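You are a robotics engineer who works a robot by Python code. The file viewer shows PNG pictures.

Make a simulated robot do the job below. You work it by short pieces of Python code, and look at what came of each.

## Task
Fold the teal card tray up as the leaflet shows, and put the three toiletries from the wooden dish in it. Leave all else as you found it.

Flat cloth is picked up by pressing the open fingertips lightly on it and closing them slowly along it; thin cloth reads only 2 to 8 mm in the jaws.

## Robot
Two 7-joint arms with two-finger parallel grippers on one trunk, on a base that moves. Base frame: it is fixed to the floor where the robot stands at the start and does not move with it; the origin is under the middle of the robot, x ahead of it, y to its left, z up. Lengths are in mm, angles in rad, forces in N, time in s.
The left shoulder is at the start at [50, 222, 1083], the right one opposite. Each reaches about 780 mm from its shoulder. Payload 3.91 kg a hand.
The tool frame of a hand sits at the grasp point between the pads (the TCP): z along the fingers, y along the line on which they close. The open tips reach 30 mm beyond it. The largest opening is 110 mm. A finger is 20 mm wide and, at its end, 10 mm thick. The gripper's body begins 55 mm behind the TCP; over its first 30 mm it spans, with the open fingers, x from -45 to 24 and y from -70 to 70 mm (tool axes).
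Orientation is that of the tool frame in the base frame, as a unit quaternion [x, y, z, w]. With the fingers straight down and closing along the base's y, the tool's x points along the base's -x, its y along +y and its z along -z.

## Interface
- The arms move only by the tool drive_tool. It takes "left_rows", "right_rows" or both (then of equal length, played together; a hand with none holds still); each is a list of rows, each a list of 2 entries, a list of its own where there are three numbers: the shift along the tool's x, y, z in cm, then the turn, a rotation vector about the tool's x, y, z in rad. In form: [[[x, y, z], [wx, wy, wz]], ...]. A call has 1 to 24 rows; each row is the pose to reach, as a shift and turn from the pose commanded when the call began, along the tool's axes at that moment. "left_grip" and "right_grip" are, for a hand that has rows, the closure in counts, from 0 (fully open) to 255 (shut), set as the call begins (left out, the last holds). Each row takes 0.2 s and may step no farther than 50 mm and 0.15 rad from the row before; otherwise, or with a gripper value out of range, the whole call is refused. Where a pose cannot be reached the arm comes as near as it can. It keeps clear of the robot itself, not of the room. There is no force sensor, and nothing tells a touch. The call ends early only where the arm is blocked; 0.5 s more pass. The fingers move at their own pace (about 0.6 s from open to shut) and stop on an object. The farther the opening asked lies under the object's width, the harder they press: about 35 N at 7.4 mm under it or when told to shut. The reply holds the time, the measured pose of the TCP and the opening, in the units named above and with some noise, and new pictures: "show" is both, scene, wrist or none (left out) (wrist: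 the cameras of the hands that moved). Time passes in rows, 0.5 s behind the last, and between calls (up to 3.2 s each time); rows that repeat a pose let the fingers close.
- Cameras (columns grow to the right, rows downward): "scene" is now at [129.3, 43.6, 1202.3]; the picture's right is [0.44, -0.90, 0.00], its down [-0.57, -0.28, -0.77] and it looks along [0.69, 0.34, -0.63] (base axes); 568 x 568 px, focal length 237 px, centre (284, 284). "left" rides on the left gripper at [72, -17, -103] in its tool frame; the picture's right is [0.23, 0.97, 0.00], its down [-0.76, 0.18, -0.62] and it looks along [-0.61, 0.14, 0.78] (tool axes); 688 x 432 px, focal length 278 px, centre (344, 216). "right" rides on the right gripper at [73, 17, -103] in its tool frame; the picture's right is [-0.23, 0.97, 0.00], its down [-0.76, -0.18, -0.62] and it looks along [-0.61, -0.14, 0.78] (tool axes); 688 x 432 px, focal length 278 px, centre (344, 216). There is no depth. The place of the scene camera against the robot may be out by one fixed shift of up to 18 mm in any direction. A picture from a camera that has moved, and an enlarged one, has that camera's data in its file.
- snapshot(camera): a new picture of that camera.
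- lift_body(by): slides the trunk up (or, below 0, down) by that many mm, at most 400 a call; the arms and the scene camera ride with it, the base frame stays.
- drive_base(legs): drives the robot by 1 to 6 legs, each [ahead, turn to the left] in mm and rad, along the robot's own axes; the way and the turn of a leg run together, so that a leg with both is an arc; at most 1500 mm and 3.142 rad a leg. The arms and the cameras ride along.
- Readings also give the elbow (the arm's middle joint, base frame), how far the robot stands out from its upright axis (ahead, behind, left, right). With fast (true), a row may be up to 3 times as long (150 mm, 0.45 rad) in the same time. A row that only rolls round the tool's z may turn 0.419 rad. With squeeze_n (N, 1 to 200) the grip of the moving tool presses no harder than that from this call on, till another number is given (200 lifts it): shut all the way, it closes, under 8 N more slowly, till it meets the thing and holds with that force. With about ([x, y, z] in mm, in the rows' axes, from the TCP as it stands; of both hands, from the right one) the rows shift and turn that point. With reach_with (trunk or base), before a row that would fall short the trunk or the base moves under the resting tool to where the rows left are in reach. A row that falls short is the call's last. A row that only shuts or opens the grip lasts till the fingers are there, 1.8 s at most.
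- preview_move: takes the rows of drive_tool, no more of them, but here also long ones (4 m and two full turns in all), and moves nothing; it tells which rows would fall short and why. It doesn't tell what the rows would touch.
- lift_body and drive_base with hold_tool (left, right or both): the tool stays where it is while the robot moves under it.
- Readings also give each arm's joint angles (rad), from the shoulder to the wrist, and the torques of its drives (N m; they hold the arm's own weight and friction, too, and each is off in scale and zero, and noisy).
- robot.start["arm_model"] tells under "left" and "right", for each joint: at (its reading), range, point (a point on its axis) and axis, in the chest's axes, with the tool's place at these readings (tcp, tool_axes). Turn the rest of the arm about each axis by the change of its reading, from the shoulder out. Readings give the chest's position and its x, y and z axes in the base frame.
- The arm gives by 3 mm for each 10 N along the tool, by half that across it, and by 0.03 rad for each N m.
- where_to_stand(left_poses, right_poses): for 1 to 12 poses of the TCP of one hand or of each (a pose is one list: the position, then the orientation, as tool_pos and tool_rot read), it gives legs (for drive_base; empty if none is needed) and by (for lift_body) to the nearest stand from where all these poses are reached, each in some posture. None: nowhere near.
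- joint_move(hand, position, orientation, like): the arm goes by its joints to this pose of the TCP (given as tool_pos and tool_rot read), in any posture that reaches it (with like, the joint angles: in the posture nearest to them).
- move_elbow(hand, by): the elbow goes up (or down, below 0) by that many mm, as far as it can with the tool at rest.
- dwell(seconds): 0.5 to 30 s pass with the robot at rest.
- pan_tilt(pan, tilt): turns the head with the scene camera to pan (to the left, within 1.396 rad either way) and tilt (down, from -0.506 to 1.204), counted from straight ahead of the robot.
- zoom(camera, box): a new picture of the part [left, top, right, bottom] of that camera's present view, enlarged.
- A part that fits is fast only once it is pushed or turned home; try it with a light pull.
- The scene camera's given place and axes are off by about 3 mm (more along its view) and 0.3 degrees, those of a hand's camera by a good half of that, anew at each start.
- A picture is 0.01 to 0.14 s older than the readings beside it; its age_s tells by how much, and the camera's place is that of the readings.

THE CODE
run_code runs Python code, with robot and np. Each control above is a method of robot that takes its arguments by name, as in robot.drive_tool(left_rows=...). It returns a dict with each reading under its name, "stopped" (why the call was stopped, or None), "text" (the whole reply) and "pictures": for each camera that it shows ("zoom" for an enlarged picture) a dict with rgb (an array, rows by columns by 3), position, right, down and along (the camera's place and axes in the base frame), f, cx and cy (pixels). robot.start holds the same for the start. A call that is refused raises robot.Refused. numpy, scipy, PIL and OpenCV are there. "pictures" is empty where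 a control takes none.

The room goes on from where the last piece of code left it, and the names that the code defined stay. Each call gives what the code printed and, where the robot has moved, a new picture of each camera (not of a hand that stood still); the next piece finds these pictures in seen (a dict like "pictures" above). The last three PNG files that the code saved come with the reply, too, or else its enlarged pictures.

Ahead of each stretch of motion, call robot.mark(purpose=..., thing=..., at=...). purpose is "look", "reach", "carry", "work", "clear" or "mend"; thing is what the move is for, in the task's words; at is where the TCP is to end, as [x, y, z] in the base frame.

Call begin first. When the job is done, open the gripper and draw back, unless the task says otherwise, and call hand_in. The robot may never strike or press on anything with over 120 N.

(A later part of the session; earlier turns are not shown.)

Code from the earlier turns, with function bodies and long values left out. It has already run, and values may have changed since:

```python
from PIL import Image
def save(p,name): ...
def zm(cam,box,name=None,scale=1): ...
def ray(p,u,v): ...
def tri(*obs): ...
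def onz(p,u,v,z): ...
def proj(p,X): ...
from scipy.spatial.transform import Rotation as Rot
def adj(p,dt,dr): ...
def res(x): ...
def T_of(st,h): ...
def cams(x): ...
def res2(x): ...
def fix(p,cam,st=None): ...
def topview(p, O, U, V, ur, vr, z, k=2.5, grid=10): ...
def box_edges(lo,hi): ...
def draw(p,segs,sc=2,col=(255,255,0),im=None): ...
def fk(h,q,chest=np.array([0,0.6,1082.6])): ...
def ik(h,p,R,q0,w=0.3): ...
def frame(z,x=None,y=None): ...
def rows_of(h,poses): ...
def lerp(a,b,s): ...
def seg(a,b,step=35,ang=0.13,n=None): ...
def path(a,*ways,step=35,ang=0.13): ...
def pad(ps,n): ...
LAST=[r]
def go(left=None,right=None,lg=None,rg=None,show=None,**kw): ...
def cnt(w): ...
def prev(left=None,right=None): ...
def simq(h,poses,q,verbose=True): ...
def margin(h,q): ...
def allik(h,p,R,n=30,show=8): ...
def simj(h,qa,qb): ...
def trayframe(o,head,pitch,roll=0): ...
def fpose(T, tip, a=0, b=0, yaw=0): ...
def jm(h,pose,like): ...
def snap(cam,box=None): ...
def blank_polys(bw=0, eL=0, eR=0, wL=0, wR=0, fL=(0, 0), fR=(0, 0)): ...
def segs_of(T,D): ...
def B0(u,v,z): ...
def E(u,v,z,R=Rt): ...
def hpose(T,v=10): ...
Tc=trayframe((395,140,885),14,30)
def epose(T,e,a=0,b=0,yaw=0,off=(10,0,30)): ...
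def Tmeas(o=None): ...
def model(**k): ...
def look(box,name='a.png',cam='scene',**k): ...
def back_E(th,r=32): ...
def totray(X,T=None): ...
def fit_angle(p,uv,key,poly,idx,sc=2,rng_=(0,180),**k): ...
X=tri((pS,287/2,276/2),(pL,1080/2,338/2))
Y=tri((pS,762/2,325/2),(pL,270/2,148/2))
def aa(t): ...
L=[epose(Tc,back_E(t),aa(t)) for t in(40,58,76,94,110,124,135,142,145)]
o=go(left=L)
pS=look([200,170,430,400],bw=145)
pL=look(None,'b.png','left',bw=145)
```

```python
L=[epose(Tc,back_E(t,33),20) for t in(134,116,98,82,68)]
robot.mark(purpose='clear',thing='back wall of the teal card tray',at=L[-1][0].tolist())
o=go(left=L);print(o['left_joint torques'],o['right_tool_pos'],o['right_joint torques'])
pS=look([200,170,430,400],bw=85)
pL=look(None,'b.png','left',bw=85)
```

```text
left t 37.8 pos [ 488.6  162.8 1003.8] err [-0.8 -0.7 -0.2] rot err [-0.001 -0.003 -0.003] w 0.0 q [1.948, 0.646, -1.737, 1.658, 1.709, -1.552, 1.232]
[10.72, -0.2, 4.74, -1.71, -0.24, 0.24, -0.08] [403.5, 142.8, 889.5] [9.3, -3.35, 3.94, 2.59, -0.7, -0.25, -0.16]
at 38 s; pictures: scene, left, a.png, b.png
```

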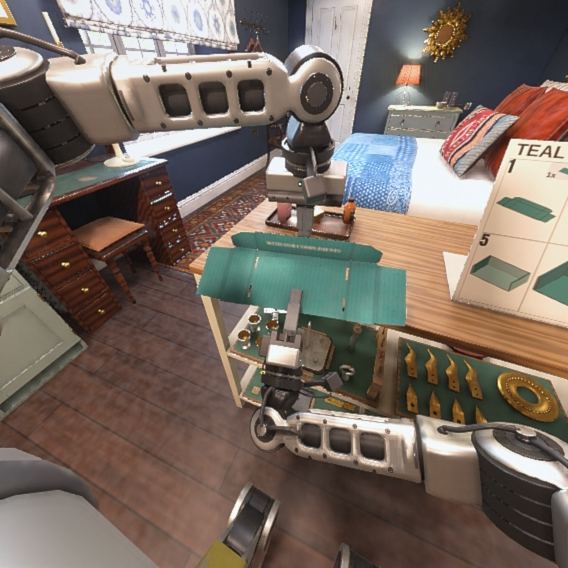

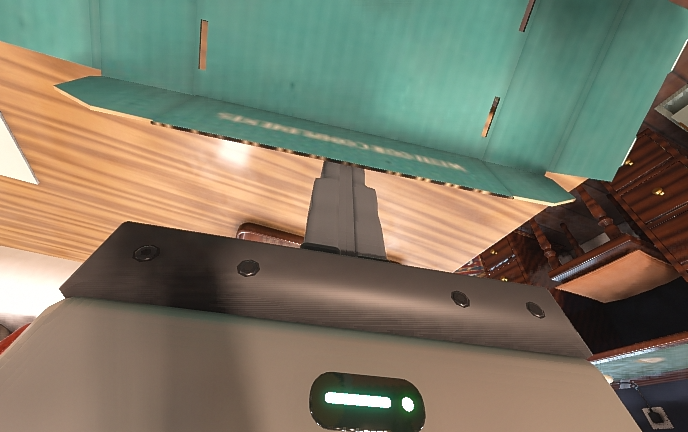

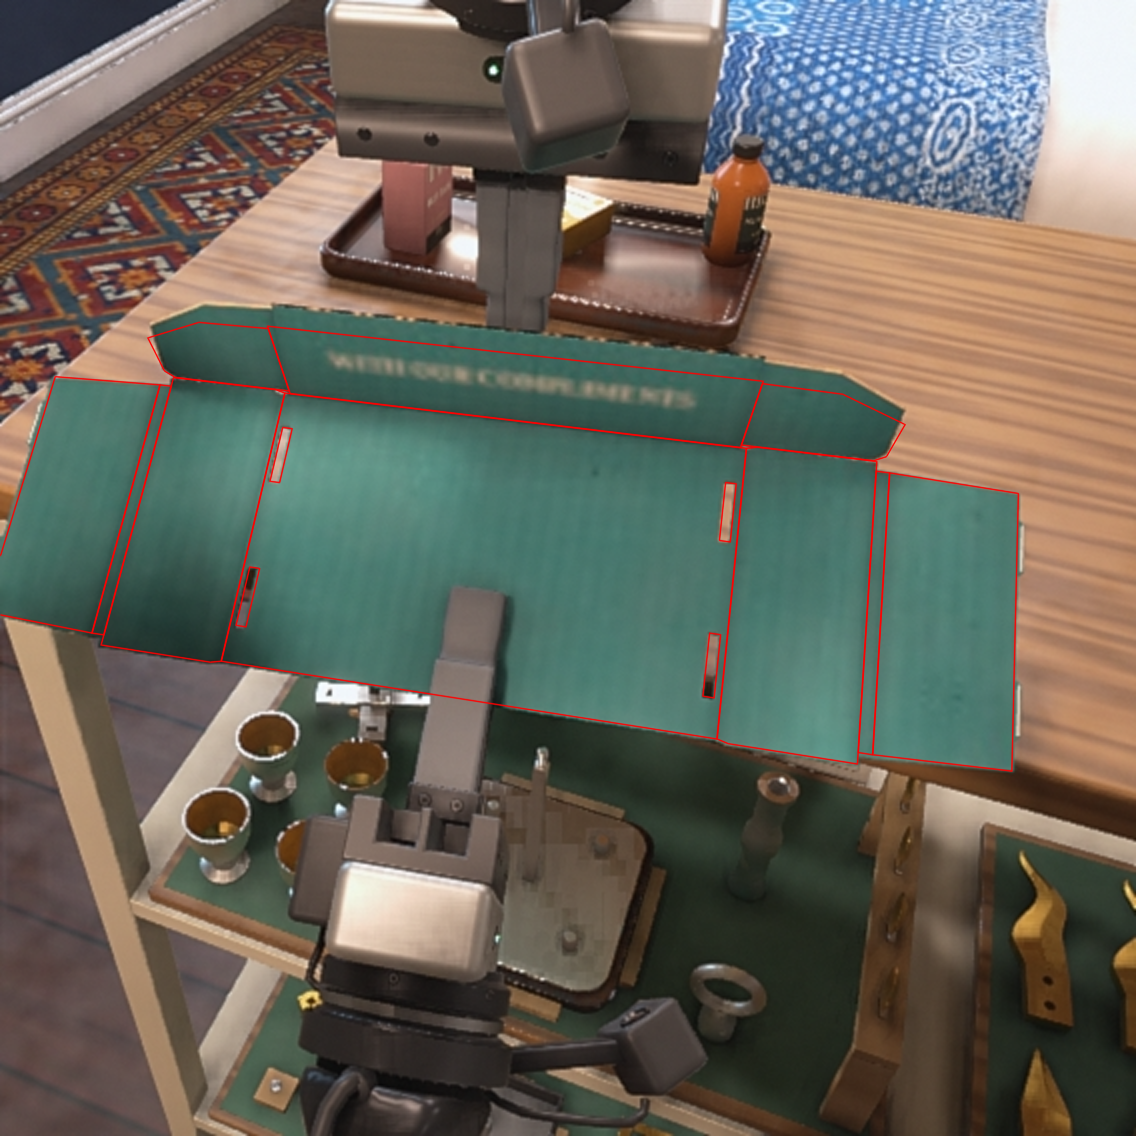

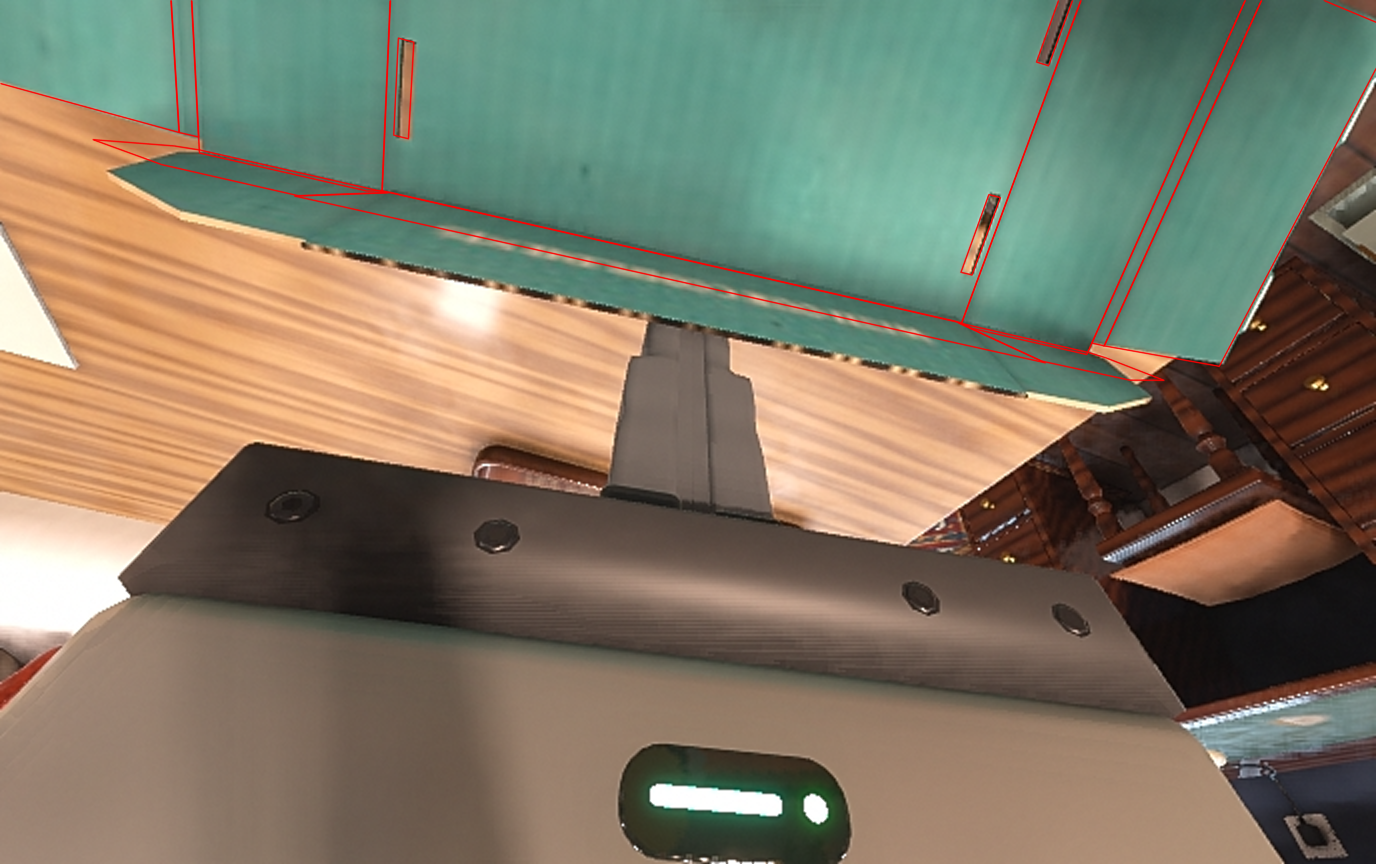

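```python
print(fit_angle(pS,(273,306),'bw','back',3),fit_angle(pS,(765,358),'bw','back',2))
print(fit_angle(pL,(302,240),'bw','back',2),fit_angle(pL,(1026,392),'bw','back',3))
p,R=T_of(LAST[0],'left');e=totray(p+R@[10,0,30]);print(e,np.degrees(np.arctan2(e[2]+0.7,e[1]-111)))
for X in (tri((pS,273/2,306/2),(pL,1026/2,392/2)),tri((pS,765/2,358/2),(pL,302/2,240/2))):
    e=totray(X[0]);print(e.round(1),X[1],np.degrees(np.arctan2(e[2],e[1]-111)))
p4=snap('left',[290,120,400,190]);Image.fromarray(p4['rgb']).resize((1376,864)).save('a.png')
```

```text
(np.float64(73.0), np.float64(1.1)) (np.float64(72.0), np.float64(0.3))
(np.float64(73.5), np.float64(2.7)) (np.float64(74.0), np.float64(2.1))
[  0.86123413 123.16039248  30.14132137] 68.48122981896874
[-87.4 123.5  44.2] [0.6, 0.6] 74.20018275522648
[ 87.3 123.9  44.5] [0.5, 0.5] 73.78750987409559
at 38 s; pictures: a.png
```

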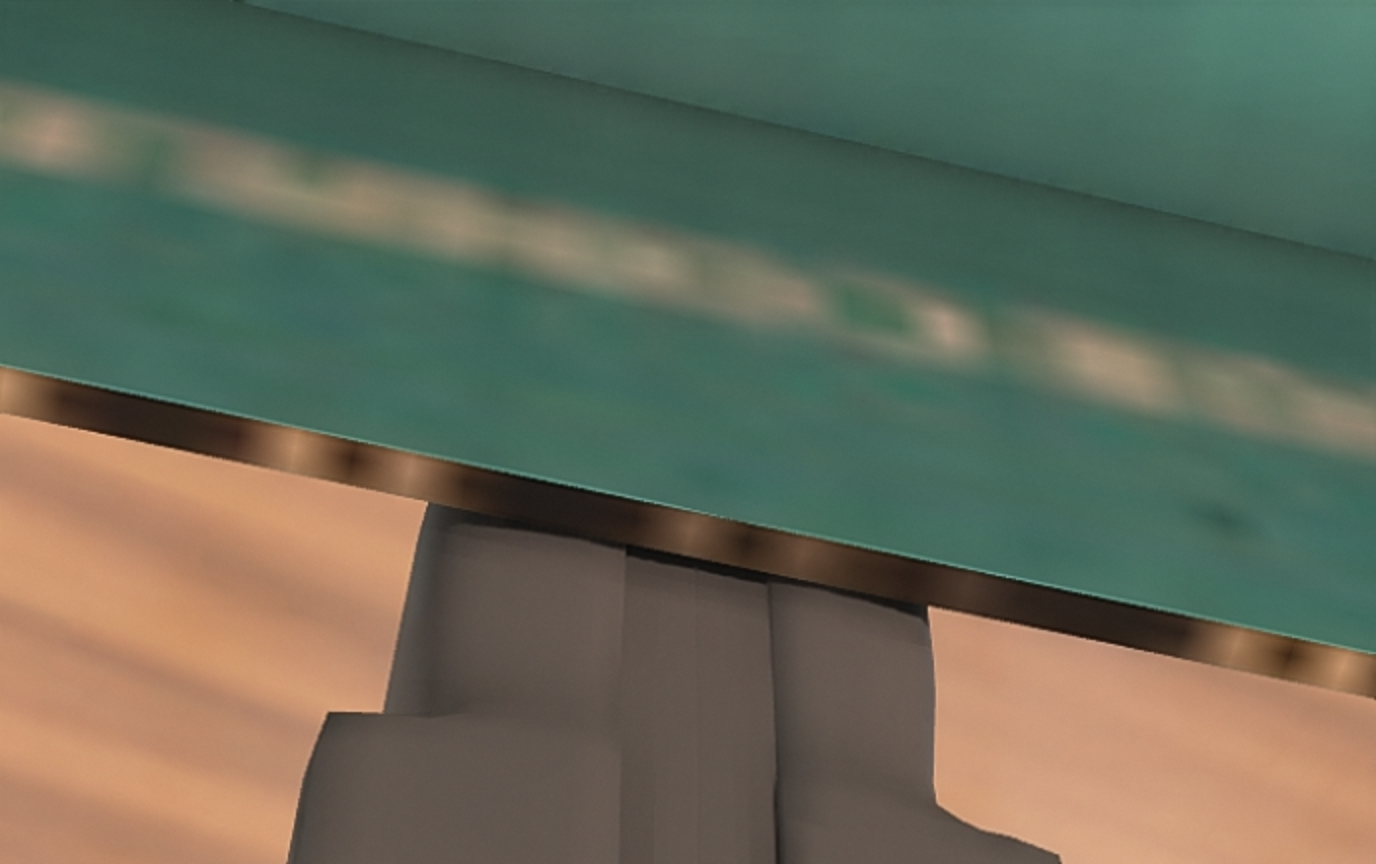

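```python
L=[epose(Tc,back_E(t,r_),a_) for t,r_,a_ in((82,33,20),(102,33.5,19),(122,34,16),(140,35,11),(155,35,6),(167,35,2),(175,35,0),(179,35,0))]
robot.mark(purpose='work',thing='back wall of the teal card tray',at=L[-1][0].tolist())
o=go(left=L);print(o['left_joint torques'],o['right_tool_pos'],o['right_joint torques'])
p,R=T_of(LAST[0],'left');e=totray(p+R@[10,0,30]);print(e,np.degrees(np.arctan2(e[2]+0.7,e[1]-111)))
pS=look([200,170,430,400],bw=172)
pR=look([200,0,450,250],'b.png','right',bw=172)
```

```text
left t 40.0 pos [451.3 154.1 962.6] err [-1.1 -0.2  8. ] rot err [-0.001 -0.009 -0.004] w 0.0 q [1.974, 0.712, -1.868, 2.108, 1.279, -1.417, 1.662]
[3.05, -1.77, -0.07, -0.5, 0.76, 0.51, -0.03] [403.3, 141.8, 884.1] [15.76, -9.03, 7.88, 5.8, -4.45, -1.06, -0.22]
[-0.52279849 81.82002892 15.30046352] 151.26240282791622
at 41 s; pictures: scene, left, a.png, b.png
```

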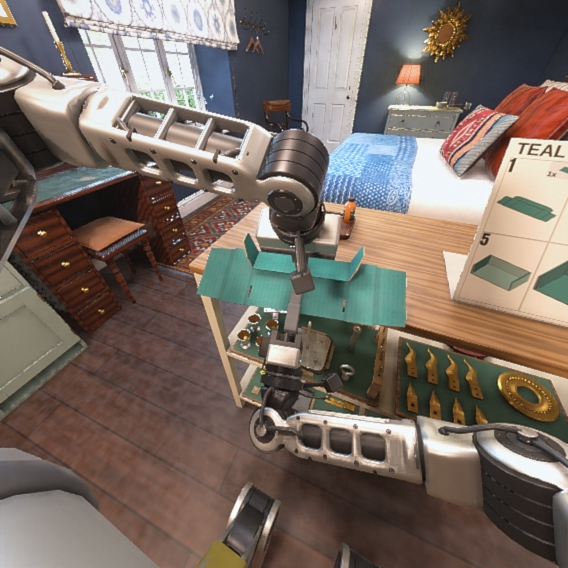

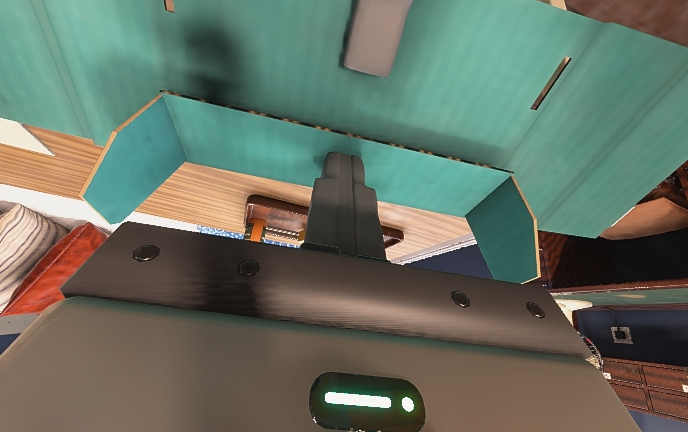

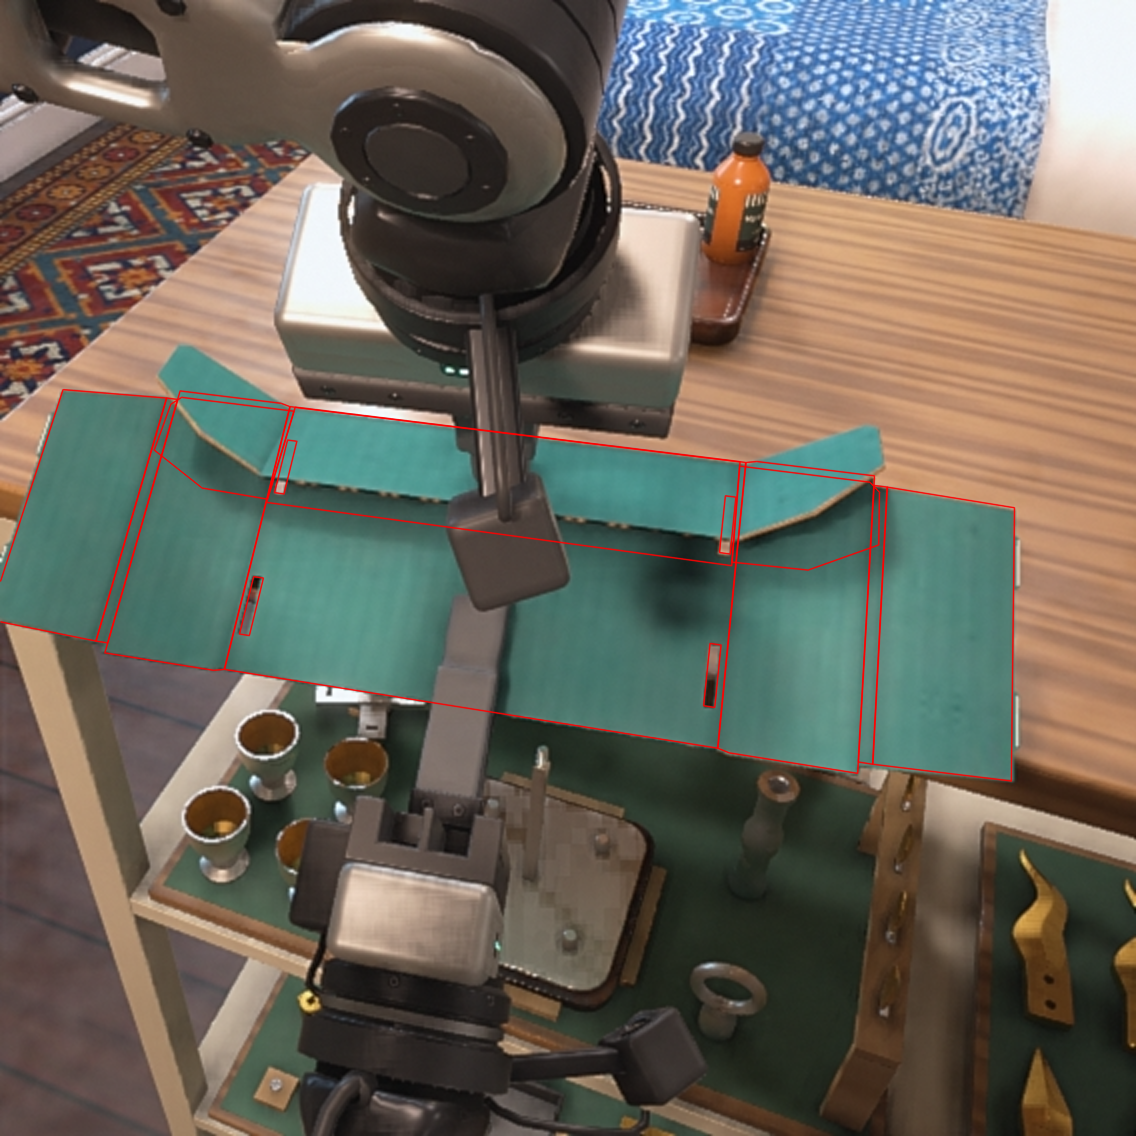

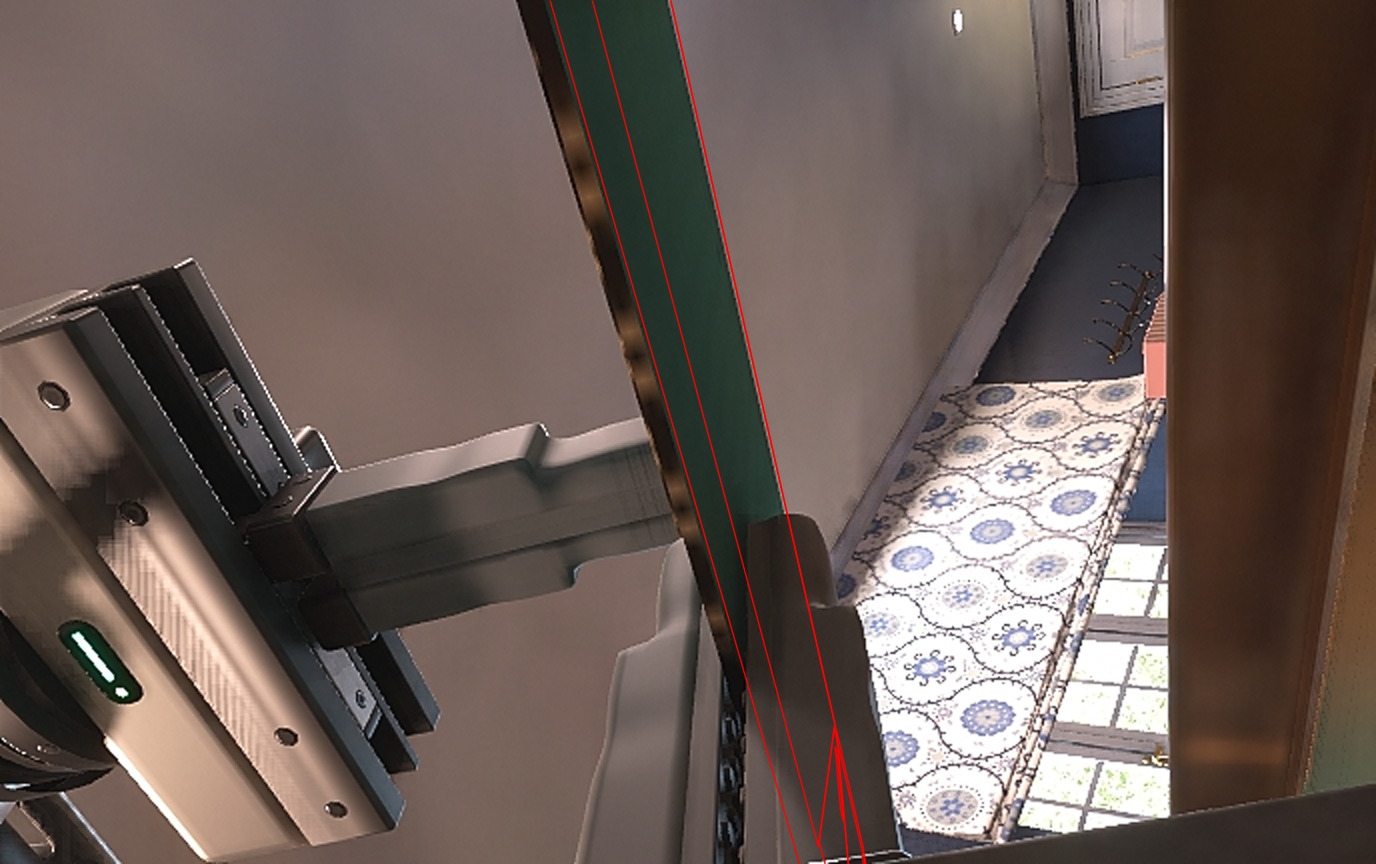

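```python
L=[epose(Tc,back_E(t,r_),a_) for t,r_,a_ in((160,35,2),(142,35,6),(122,34,11),(102,34,16),(82,33,20),(66,33,22),(60,34,22))]
robot.mark(purpose='clear',thing='back wall of the teal card tray',at=L[-1][0].tolist())
o=go(left=L);print(o['left_joint torques'],o['right_tool_pos'],o['right_joint torques'])
pS=look([200,170,430,400],bw=78)
pL=look(None,'b.png','left',bw=78)
```

```text
left t 43.1 pos [ 495.   165.6 1004.1] err [ 0.1  0.7 -0.9] rot err [-0.001 -0.002 -0.001] w 0.0 q [1.95, 0.628, -1.744, 1.597, 1.745, -1.564, 1.187]
[11.18, -0.79, 4.78, -1.46, -0.22, 0.17, 0.01] [404.2, 141.9, 888.6] [8.65, -4.15, 4.55, 2.2, -0.78, -0.23, -0.15]
at 43 s; pictures: scene, left, a.png, b.png
```

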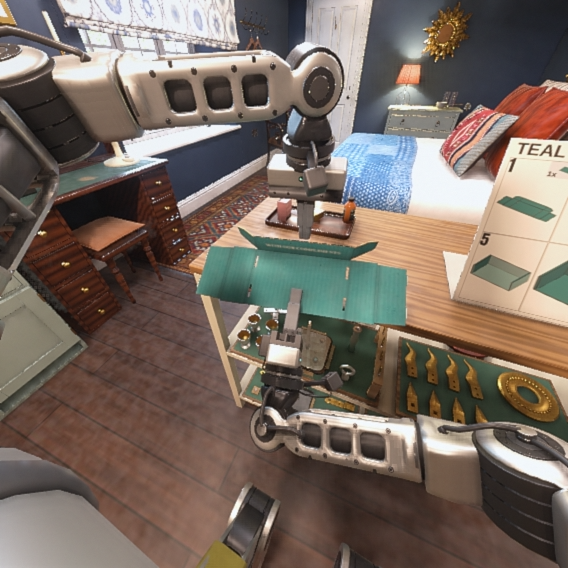

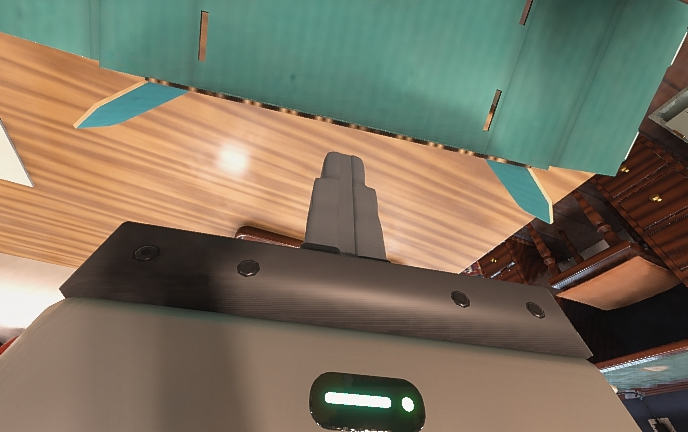

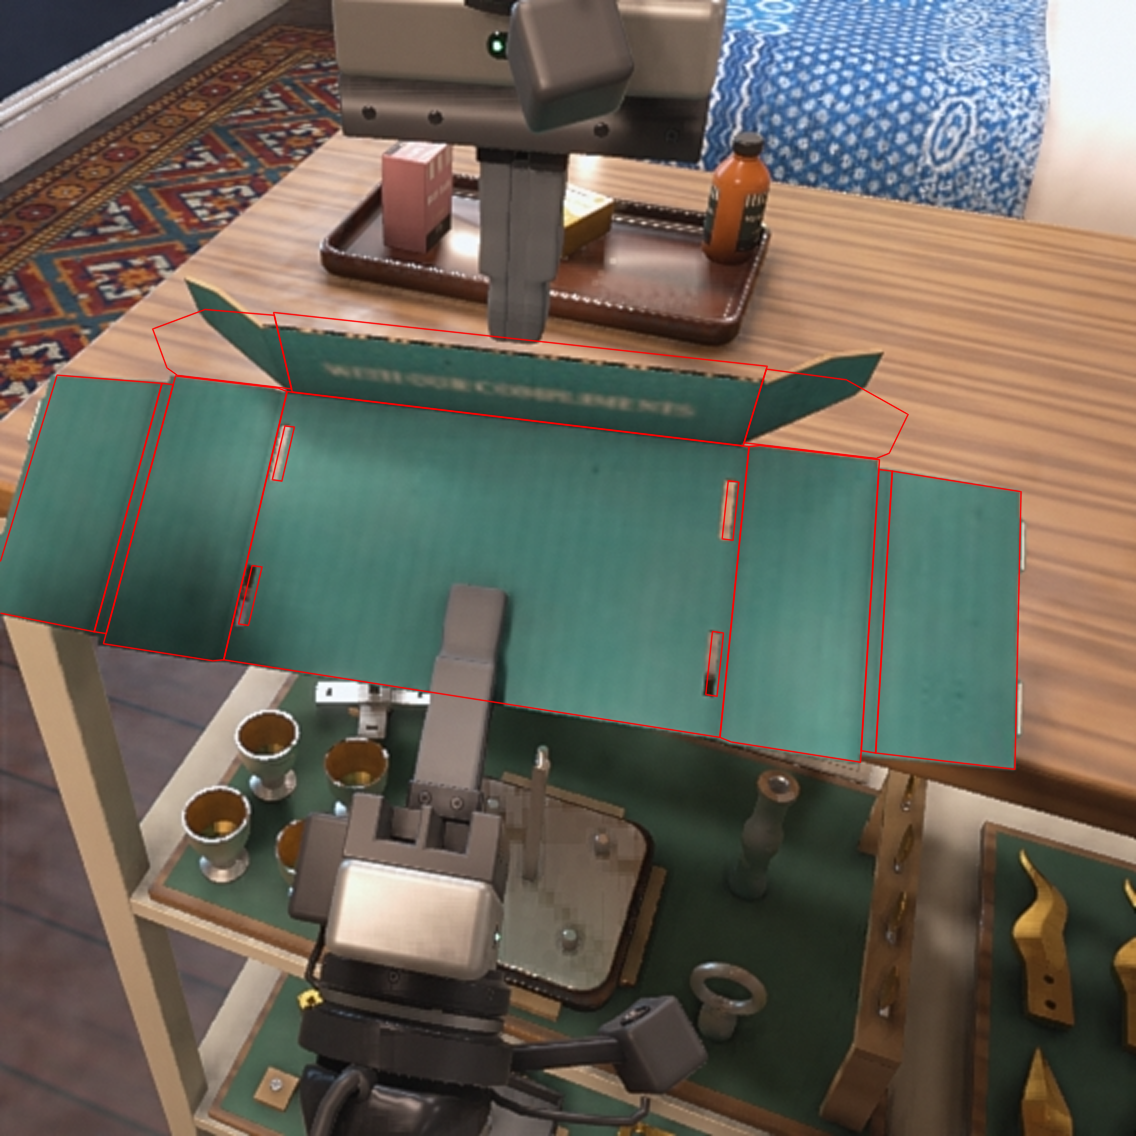

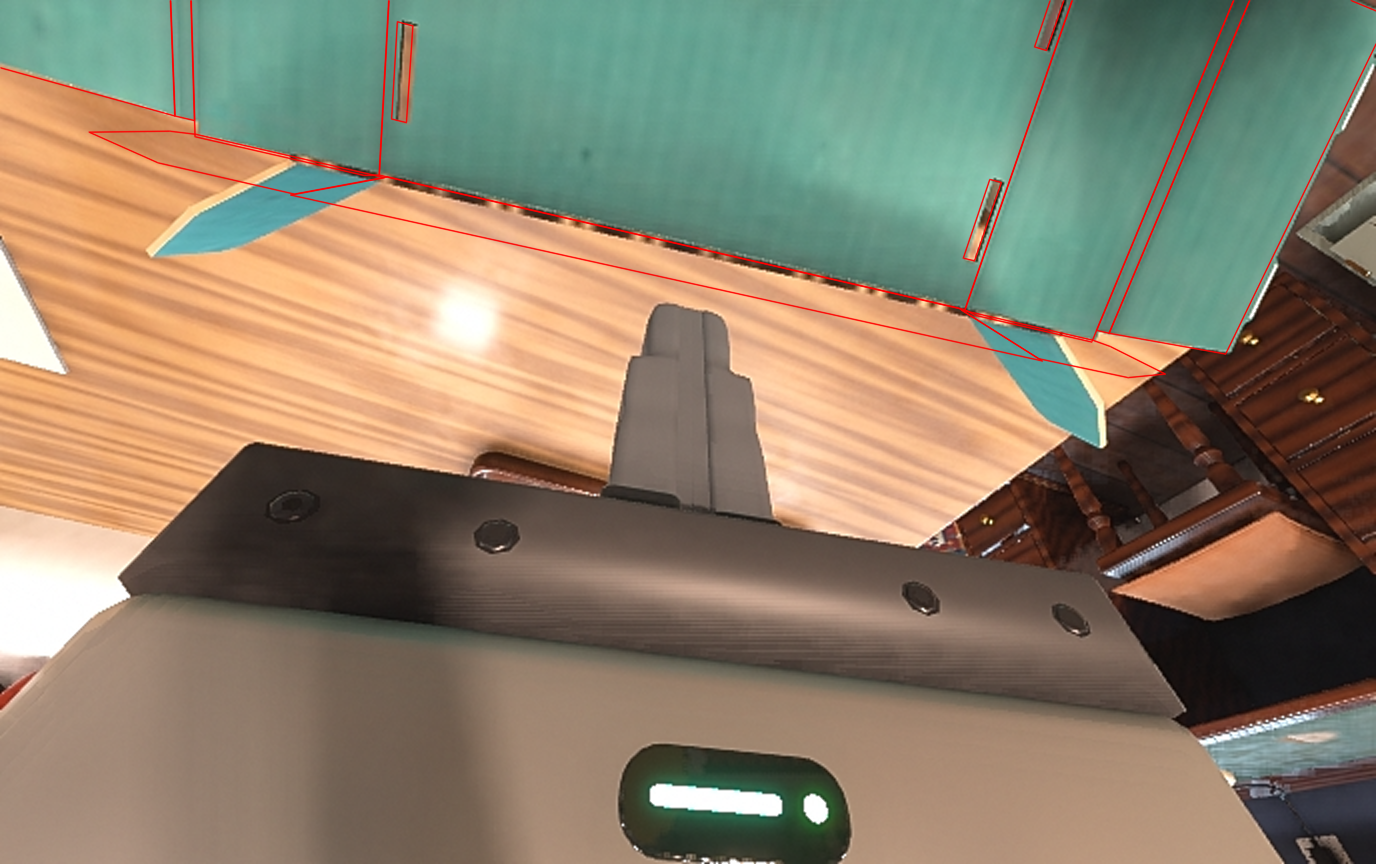

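```python
print(fit_angle(pS,(271,325),'bw','back',3),fit_angle(pS,(764,382),'bw','back',2))
print(fit_angle(pL,(290,153),'bw','back',2),fit_angle(pL,(1062,331),'bw','back',3))
print('earL',fit_angle(pS,(186,279),'eL','earL',3,rng_=(-90,90),bw=86),fit_angle(pL,(1106,445),'eL','earL',3,rng_=(-90,90),bw=86))
print('earR',fit_angle(pS,(882,354),'eR','earR',3,rng_=(-90,90),bw=86),fit_angle(pL,(147,250),'eR','earR',3,rng_=(-90,90),bw=86))
pS=look([200,170,430,400],bw=86,eL=-38,eR=-38)
p2=snap('scene',[235,228,275,268]);p3=snap('scene',[340,235,380,275])
Image.fromarray(np.hstack([p2['rgb'],p3['rgb']])).save('b.png')
p4=snap('left',[130,50,240,120]);p5=snap('left',[450,120,560,190])
Image.fromarray(np.vstack([p4['rgb'],p5['rgb']])).save('c.png')
```

```text
(np.float64(85.0), np.float64(1.2)) (np.float64(86.5), np.float64(2.0))
(np.float64(88.0), np.float64(1.8)) (np.float64(88.5), np.float64(4.6))
earL (np.float64(-32.5), np.float64(2.3)) (np.float64(-32.5), np.float64(2.8))
earR (np.float64(-34.0), np.float64(3.7)) (np.float64(-33.5), np.float64(4.6))
at 43 s; pictures: a.png, b.png, c.png
```

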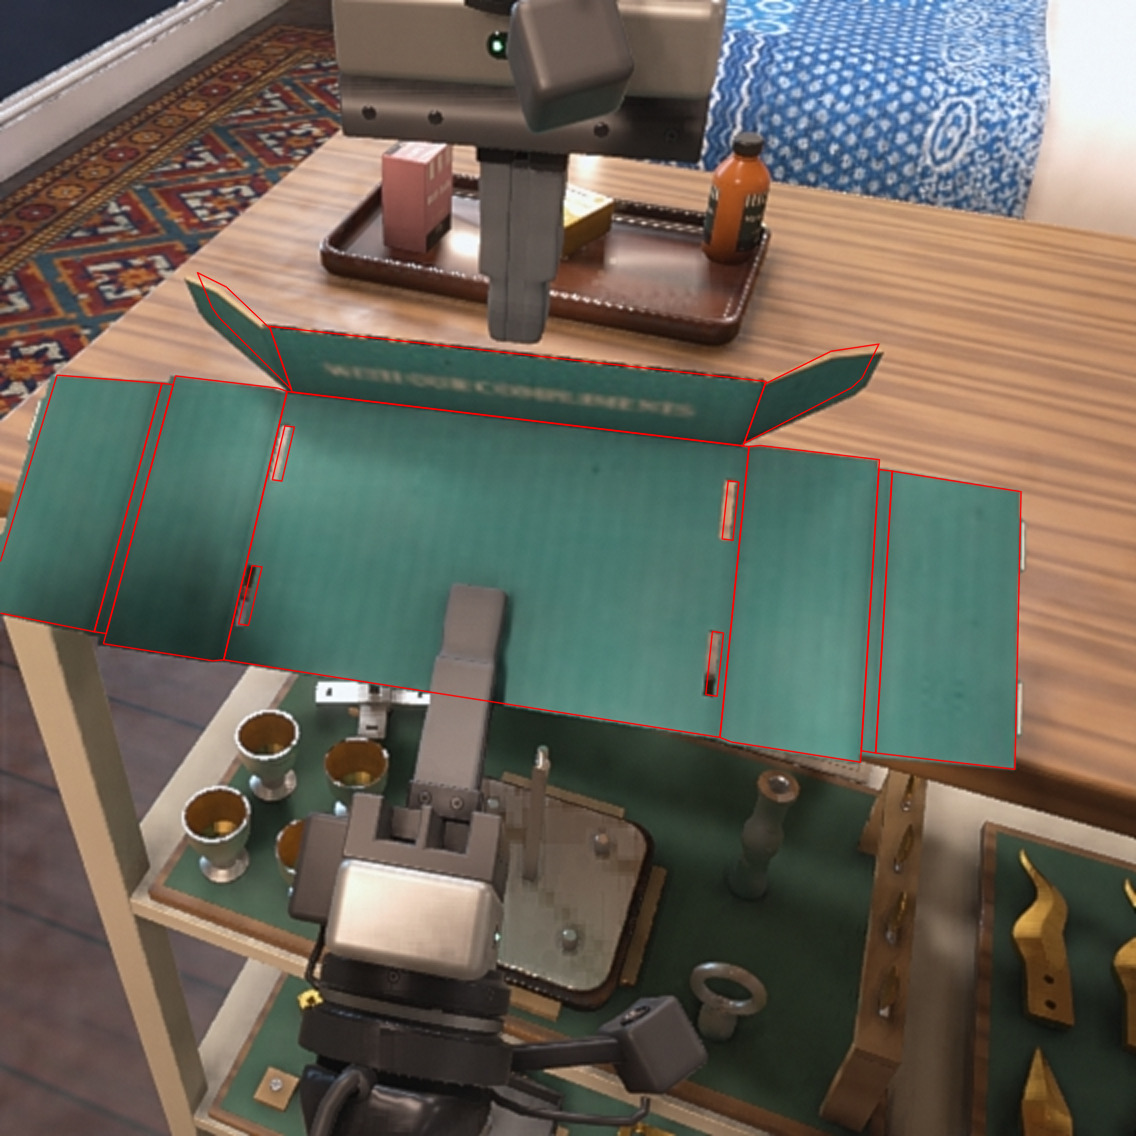

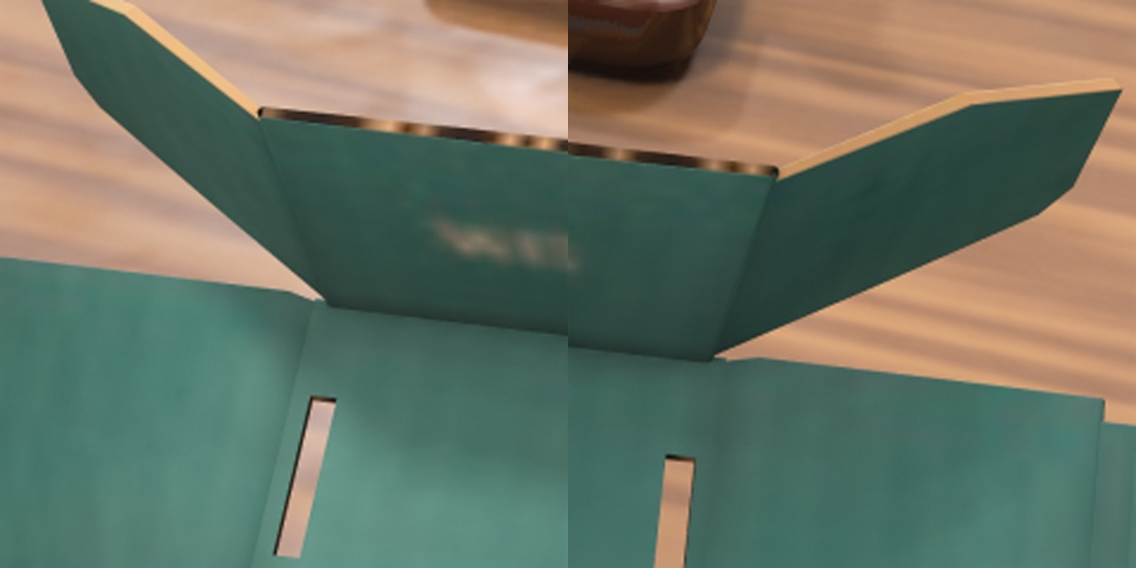

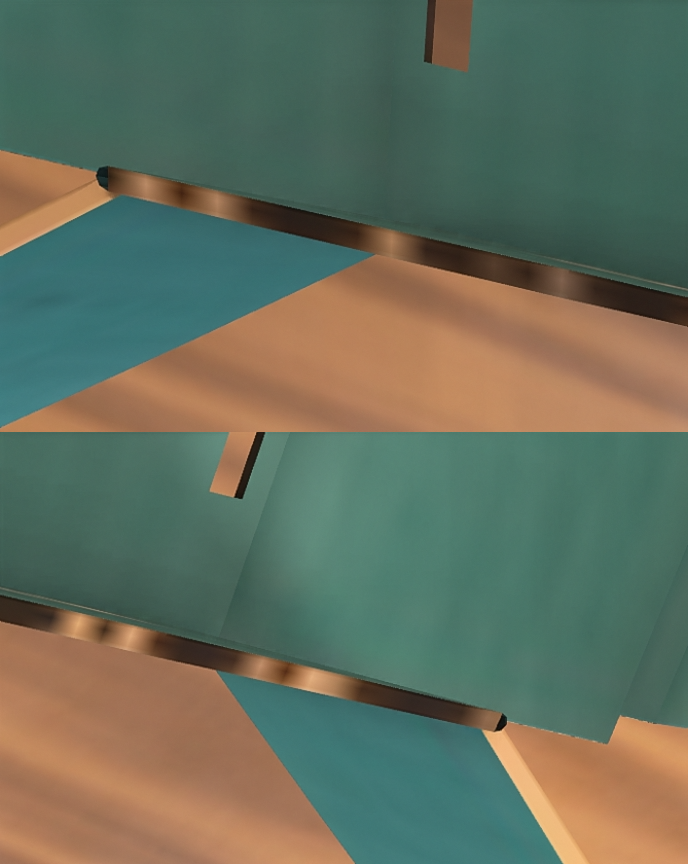

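```python
def finger_pts(gap=0):
    Pn=[]
    for z,t in((30,8.5),(27,9.8),(20,10),(12,10),(8,13),(0,13),(-10,13.5),(-20,14),(-30,15),(-45,15)):
        for sx in(-1,1):
            for sy in(-1,1): Pn.append((sx*9.7,sy*(gap/2+t),z))
    return np.array(Pn,float)
def Rtool(a=0,b=0,yaw=0): return Rot.from_euler('XYZ',[-a,-b,yaw],degrees=True).as_matrix()@frame([0,0,-1],x=[0,-1,0])
def ear_tip(s,e,a,r=36,w=9,extra=0,yaw=0):
    # tip centre so that the fingers just touch the outer face of the ear at angle e
    t=np.radians(e);d=np.array([s*np.cos(t),-np.sin(t),0]);n=np.array([s*np.sin(t),np.cos(t),0])
    R=Rtool(a,0,yaw);F=(finger_pts()-[0,0,30])@R.T;F=F[F[:,2]+w<41]
    off=-(F@n).min()+0.8+extra
    return np.array([s*87.7,112.3,w])+r*d+off*n
def tpose(T,tip,a=0,b=0,yaw=0): return epose(T,tip,a,b,yaw,off=(0,0,30))
ae=lambda e: float(np.interp(e,[-33,90,150],[15,5,0]))
L=[tpose(Tc,(25,143,23),21),tpose(Tc,(65,150,15),18),tpose(Tc,ear_tip(1,-33,15,extra=7),15)]
L+=[tpose(Tc,ear_tip(1,e,ae(e)),ae(e)) for e in(-28,-10,10,30,50,70,90,108,124,137,145,148)]
print([totray(p+30*R[:,2],Tc).round(0) for p,R in L])
o=prev(left=L)
if 'every row' in o['text']:
    robot.mark(purpose='work',thing='right ear of the teal card tray',at=L[-1][0].tolist())
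    o=go(left=L);print(o['left_joint torques'],o['right_tool_pos'],o['right_joint torques'])
    pS=look([200,170,430,400],bw=87,eL=-33,eR=148)
    pL=look(None,'b.png','left',bw=87,eL=-33,eR=148)
```

```text
[array([ 25., 143.,  23.]), array([ 65., 150.,  15.]), array([107., 149.,   9.]), array([113., 141.,   9.]), array([121., 130.,   9.]), array([125., 118.,   9.]), array([126., 106.,   9.]), array([122.,  94.,   9.]), array([115.,  84.,   9.]), array([101.,  76.,   9.]), array([92., 73.,  9.]), array([82., 73.,  9.]), array([73., 75.,  9.]), array([68., 78.,  9.]), array([66., 80.,  9.])]
every row is in reach
left t 46.4 pos [457.5  88.  958.6] err [-1.5 -0.3 -0.1] rot err [ 0.001  0.007 -0.001] w 0.0 q [1.991, 0.466, -1.894, 1.972, 1.353, -1.391, 1.763]
[10.63, 0.83, 4.71, -1.96, -0.41, -0.17, -0.07] [404.7, 141.9, 889.1] [8.62, -4.48, 4.11, 2.51, -0.84, -0.46, -0.12]
at 47 s; pictures: scene, left, a.png, b.png
```

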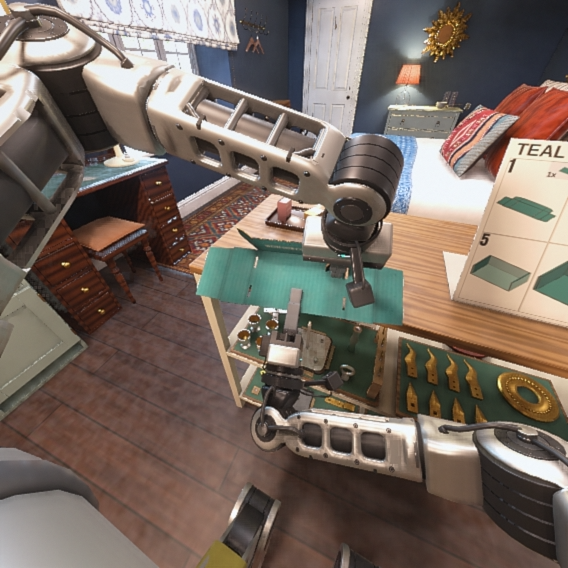

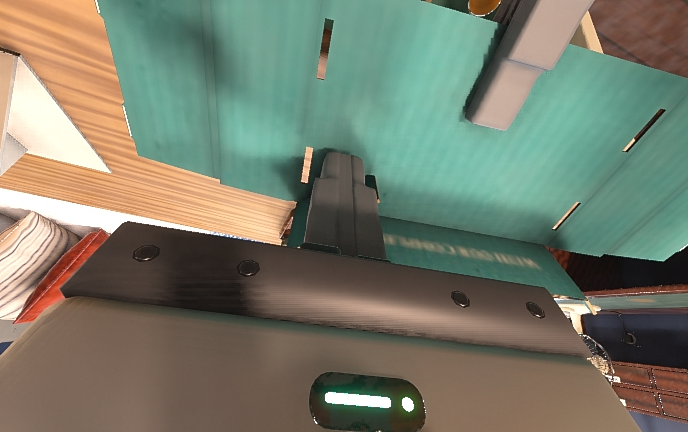

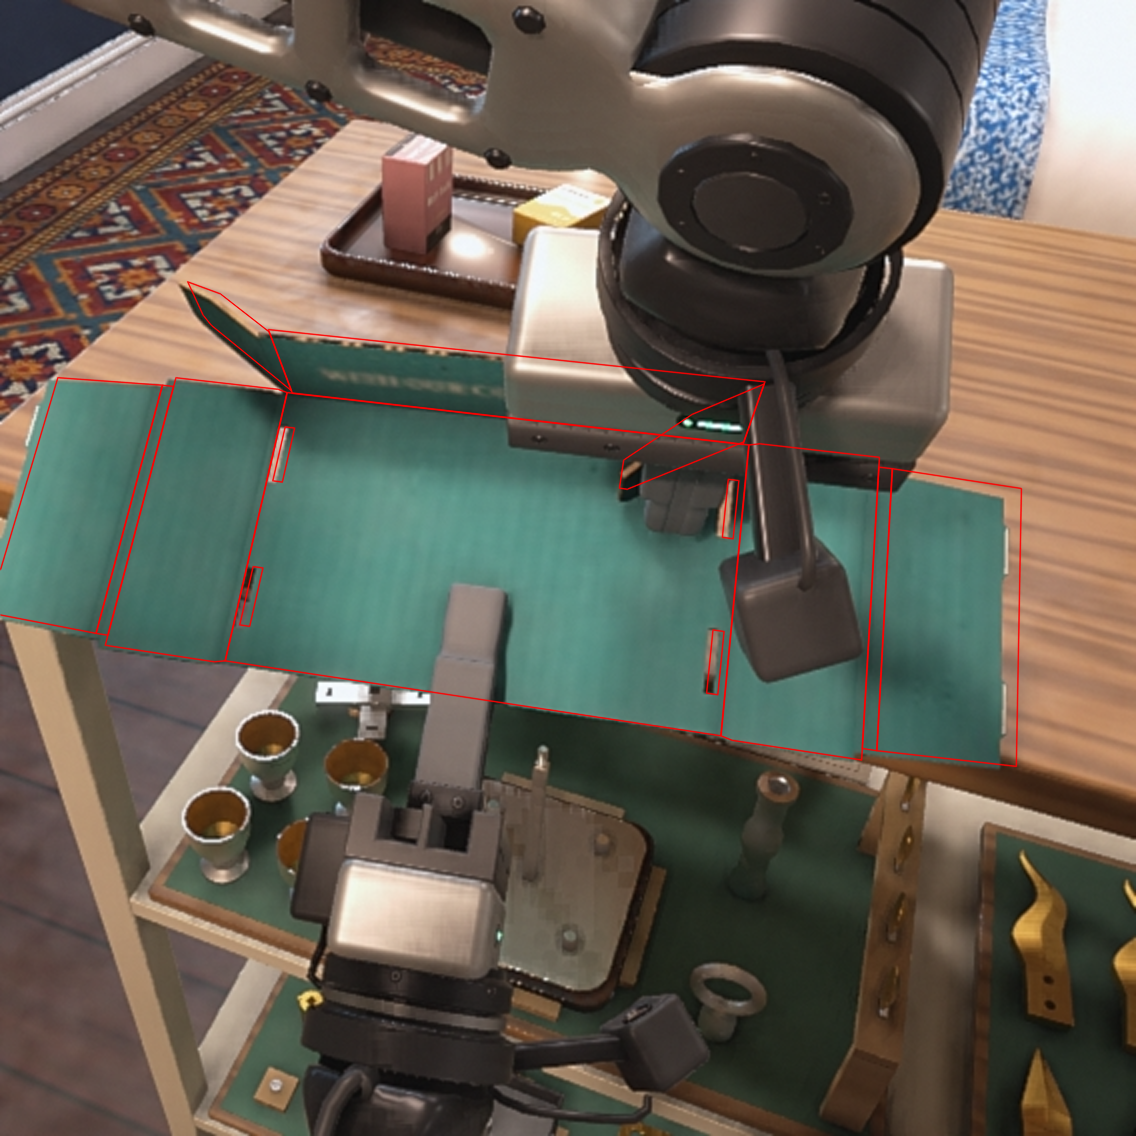

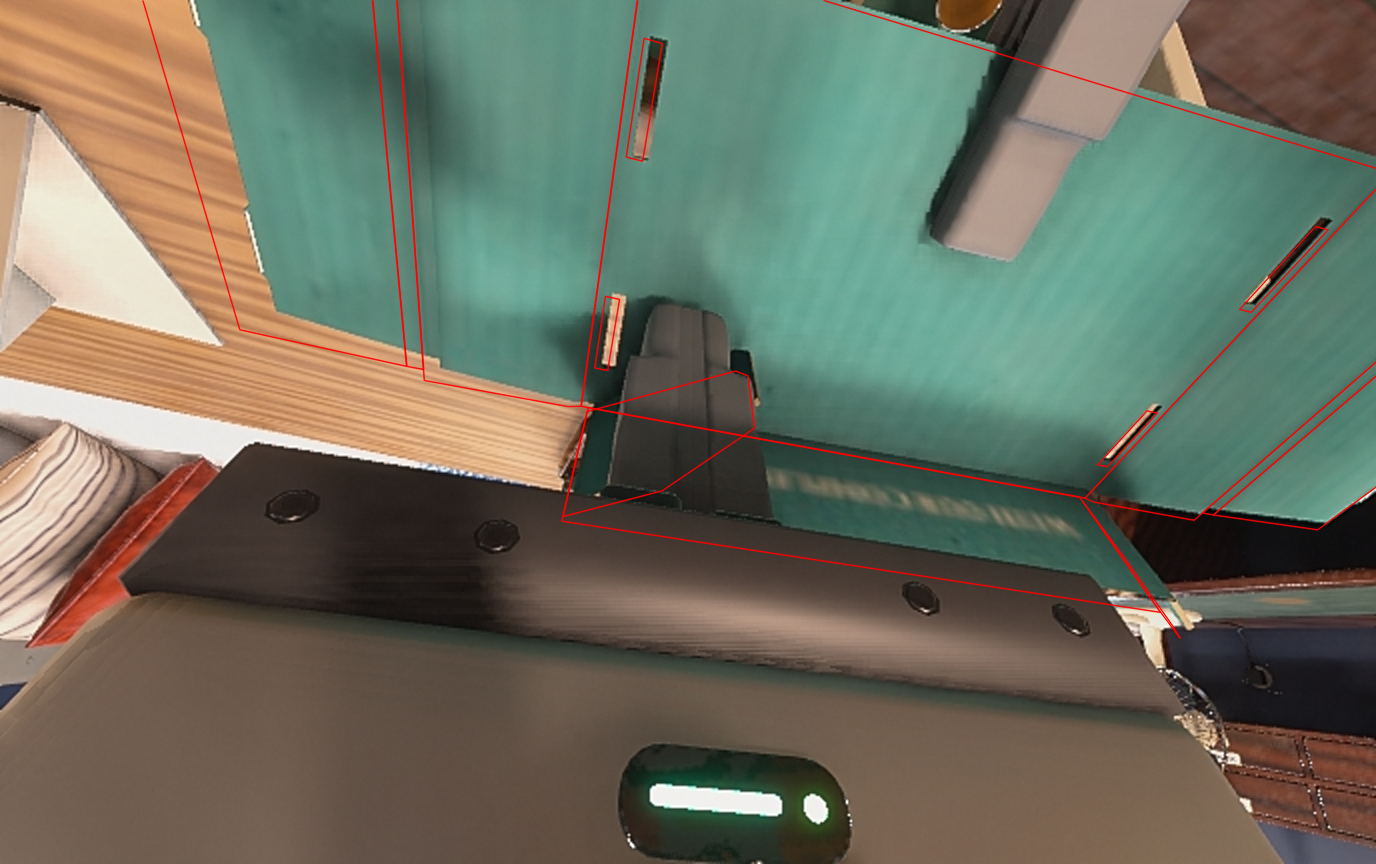

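```python
L=[tpose(Tc,ear_tip(1,e,0,w=w_),0) for e,w_ in((138,9),(120,10),(100,11),(82,13),(68,16))]
robot.mark(purpose='clear',thing='right ear of the teal card tray',at=L[-1][0].tolist())
o=go(left=L);print(o['left_joint torques'],o['right_tool_pos'],o['right_joint torques'])
pS=look([200,170,430,400],bw=87,eL=-33,eR=85,wR=-6)
pL=look(None,'b.png','left',bw=87,eL=-33,eR=85,wR=-6)
```

```text
left t 48.0 pos [471.4  38.7 967.1] err [-1.  -0.6 -0.3] rot err [ 0.005  0.002 -0.   ] w 0.0 q [1.981, 0.295, -1.862, 1.812, 1.395, -1.41, 1.768]
[11.56, 1.72, 4.88, -1.75, -0.56, -0.04, 0.03] [404.4, 142.1, 889.1] [8.61, -4.23, 4.06, 2.12, -0.81, -0.33, -0.19]
at 48 s; pictures: scene, left, a.png, b.png
```

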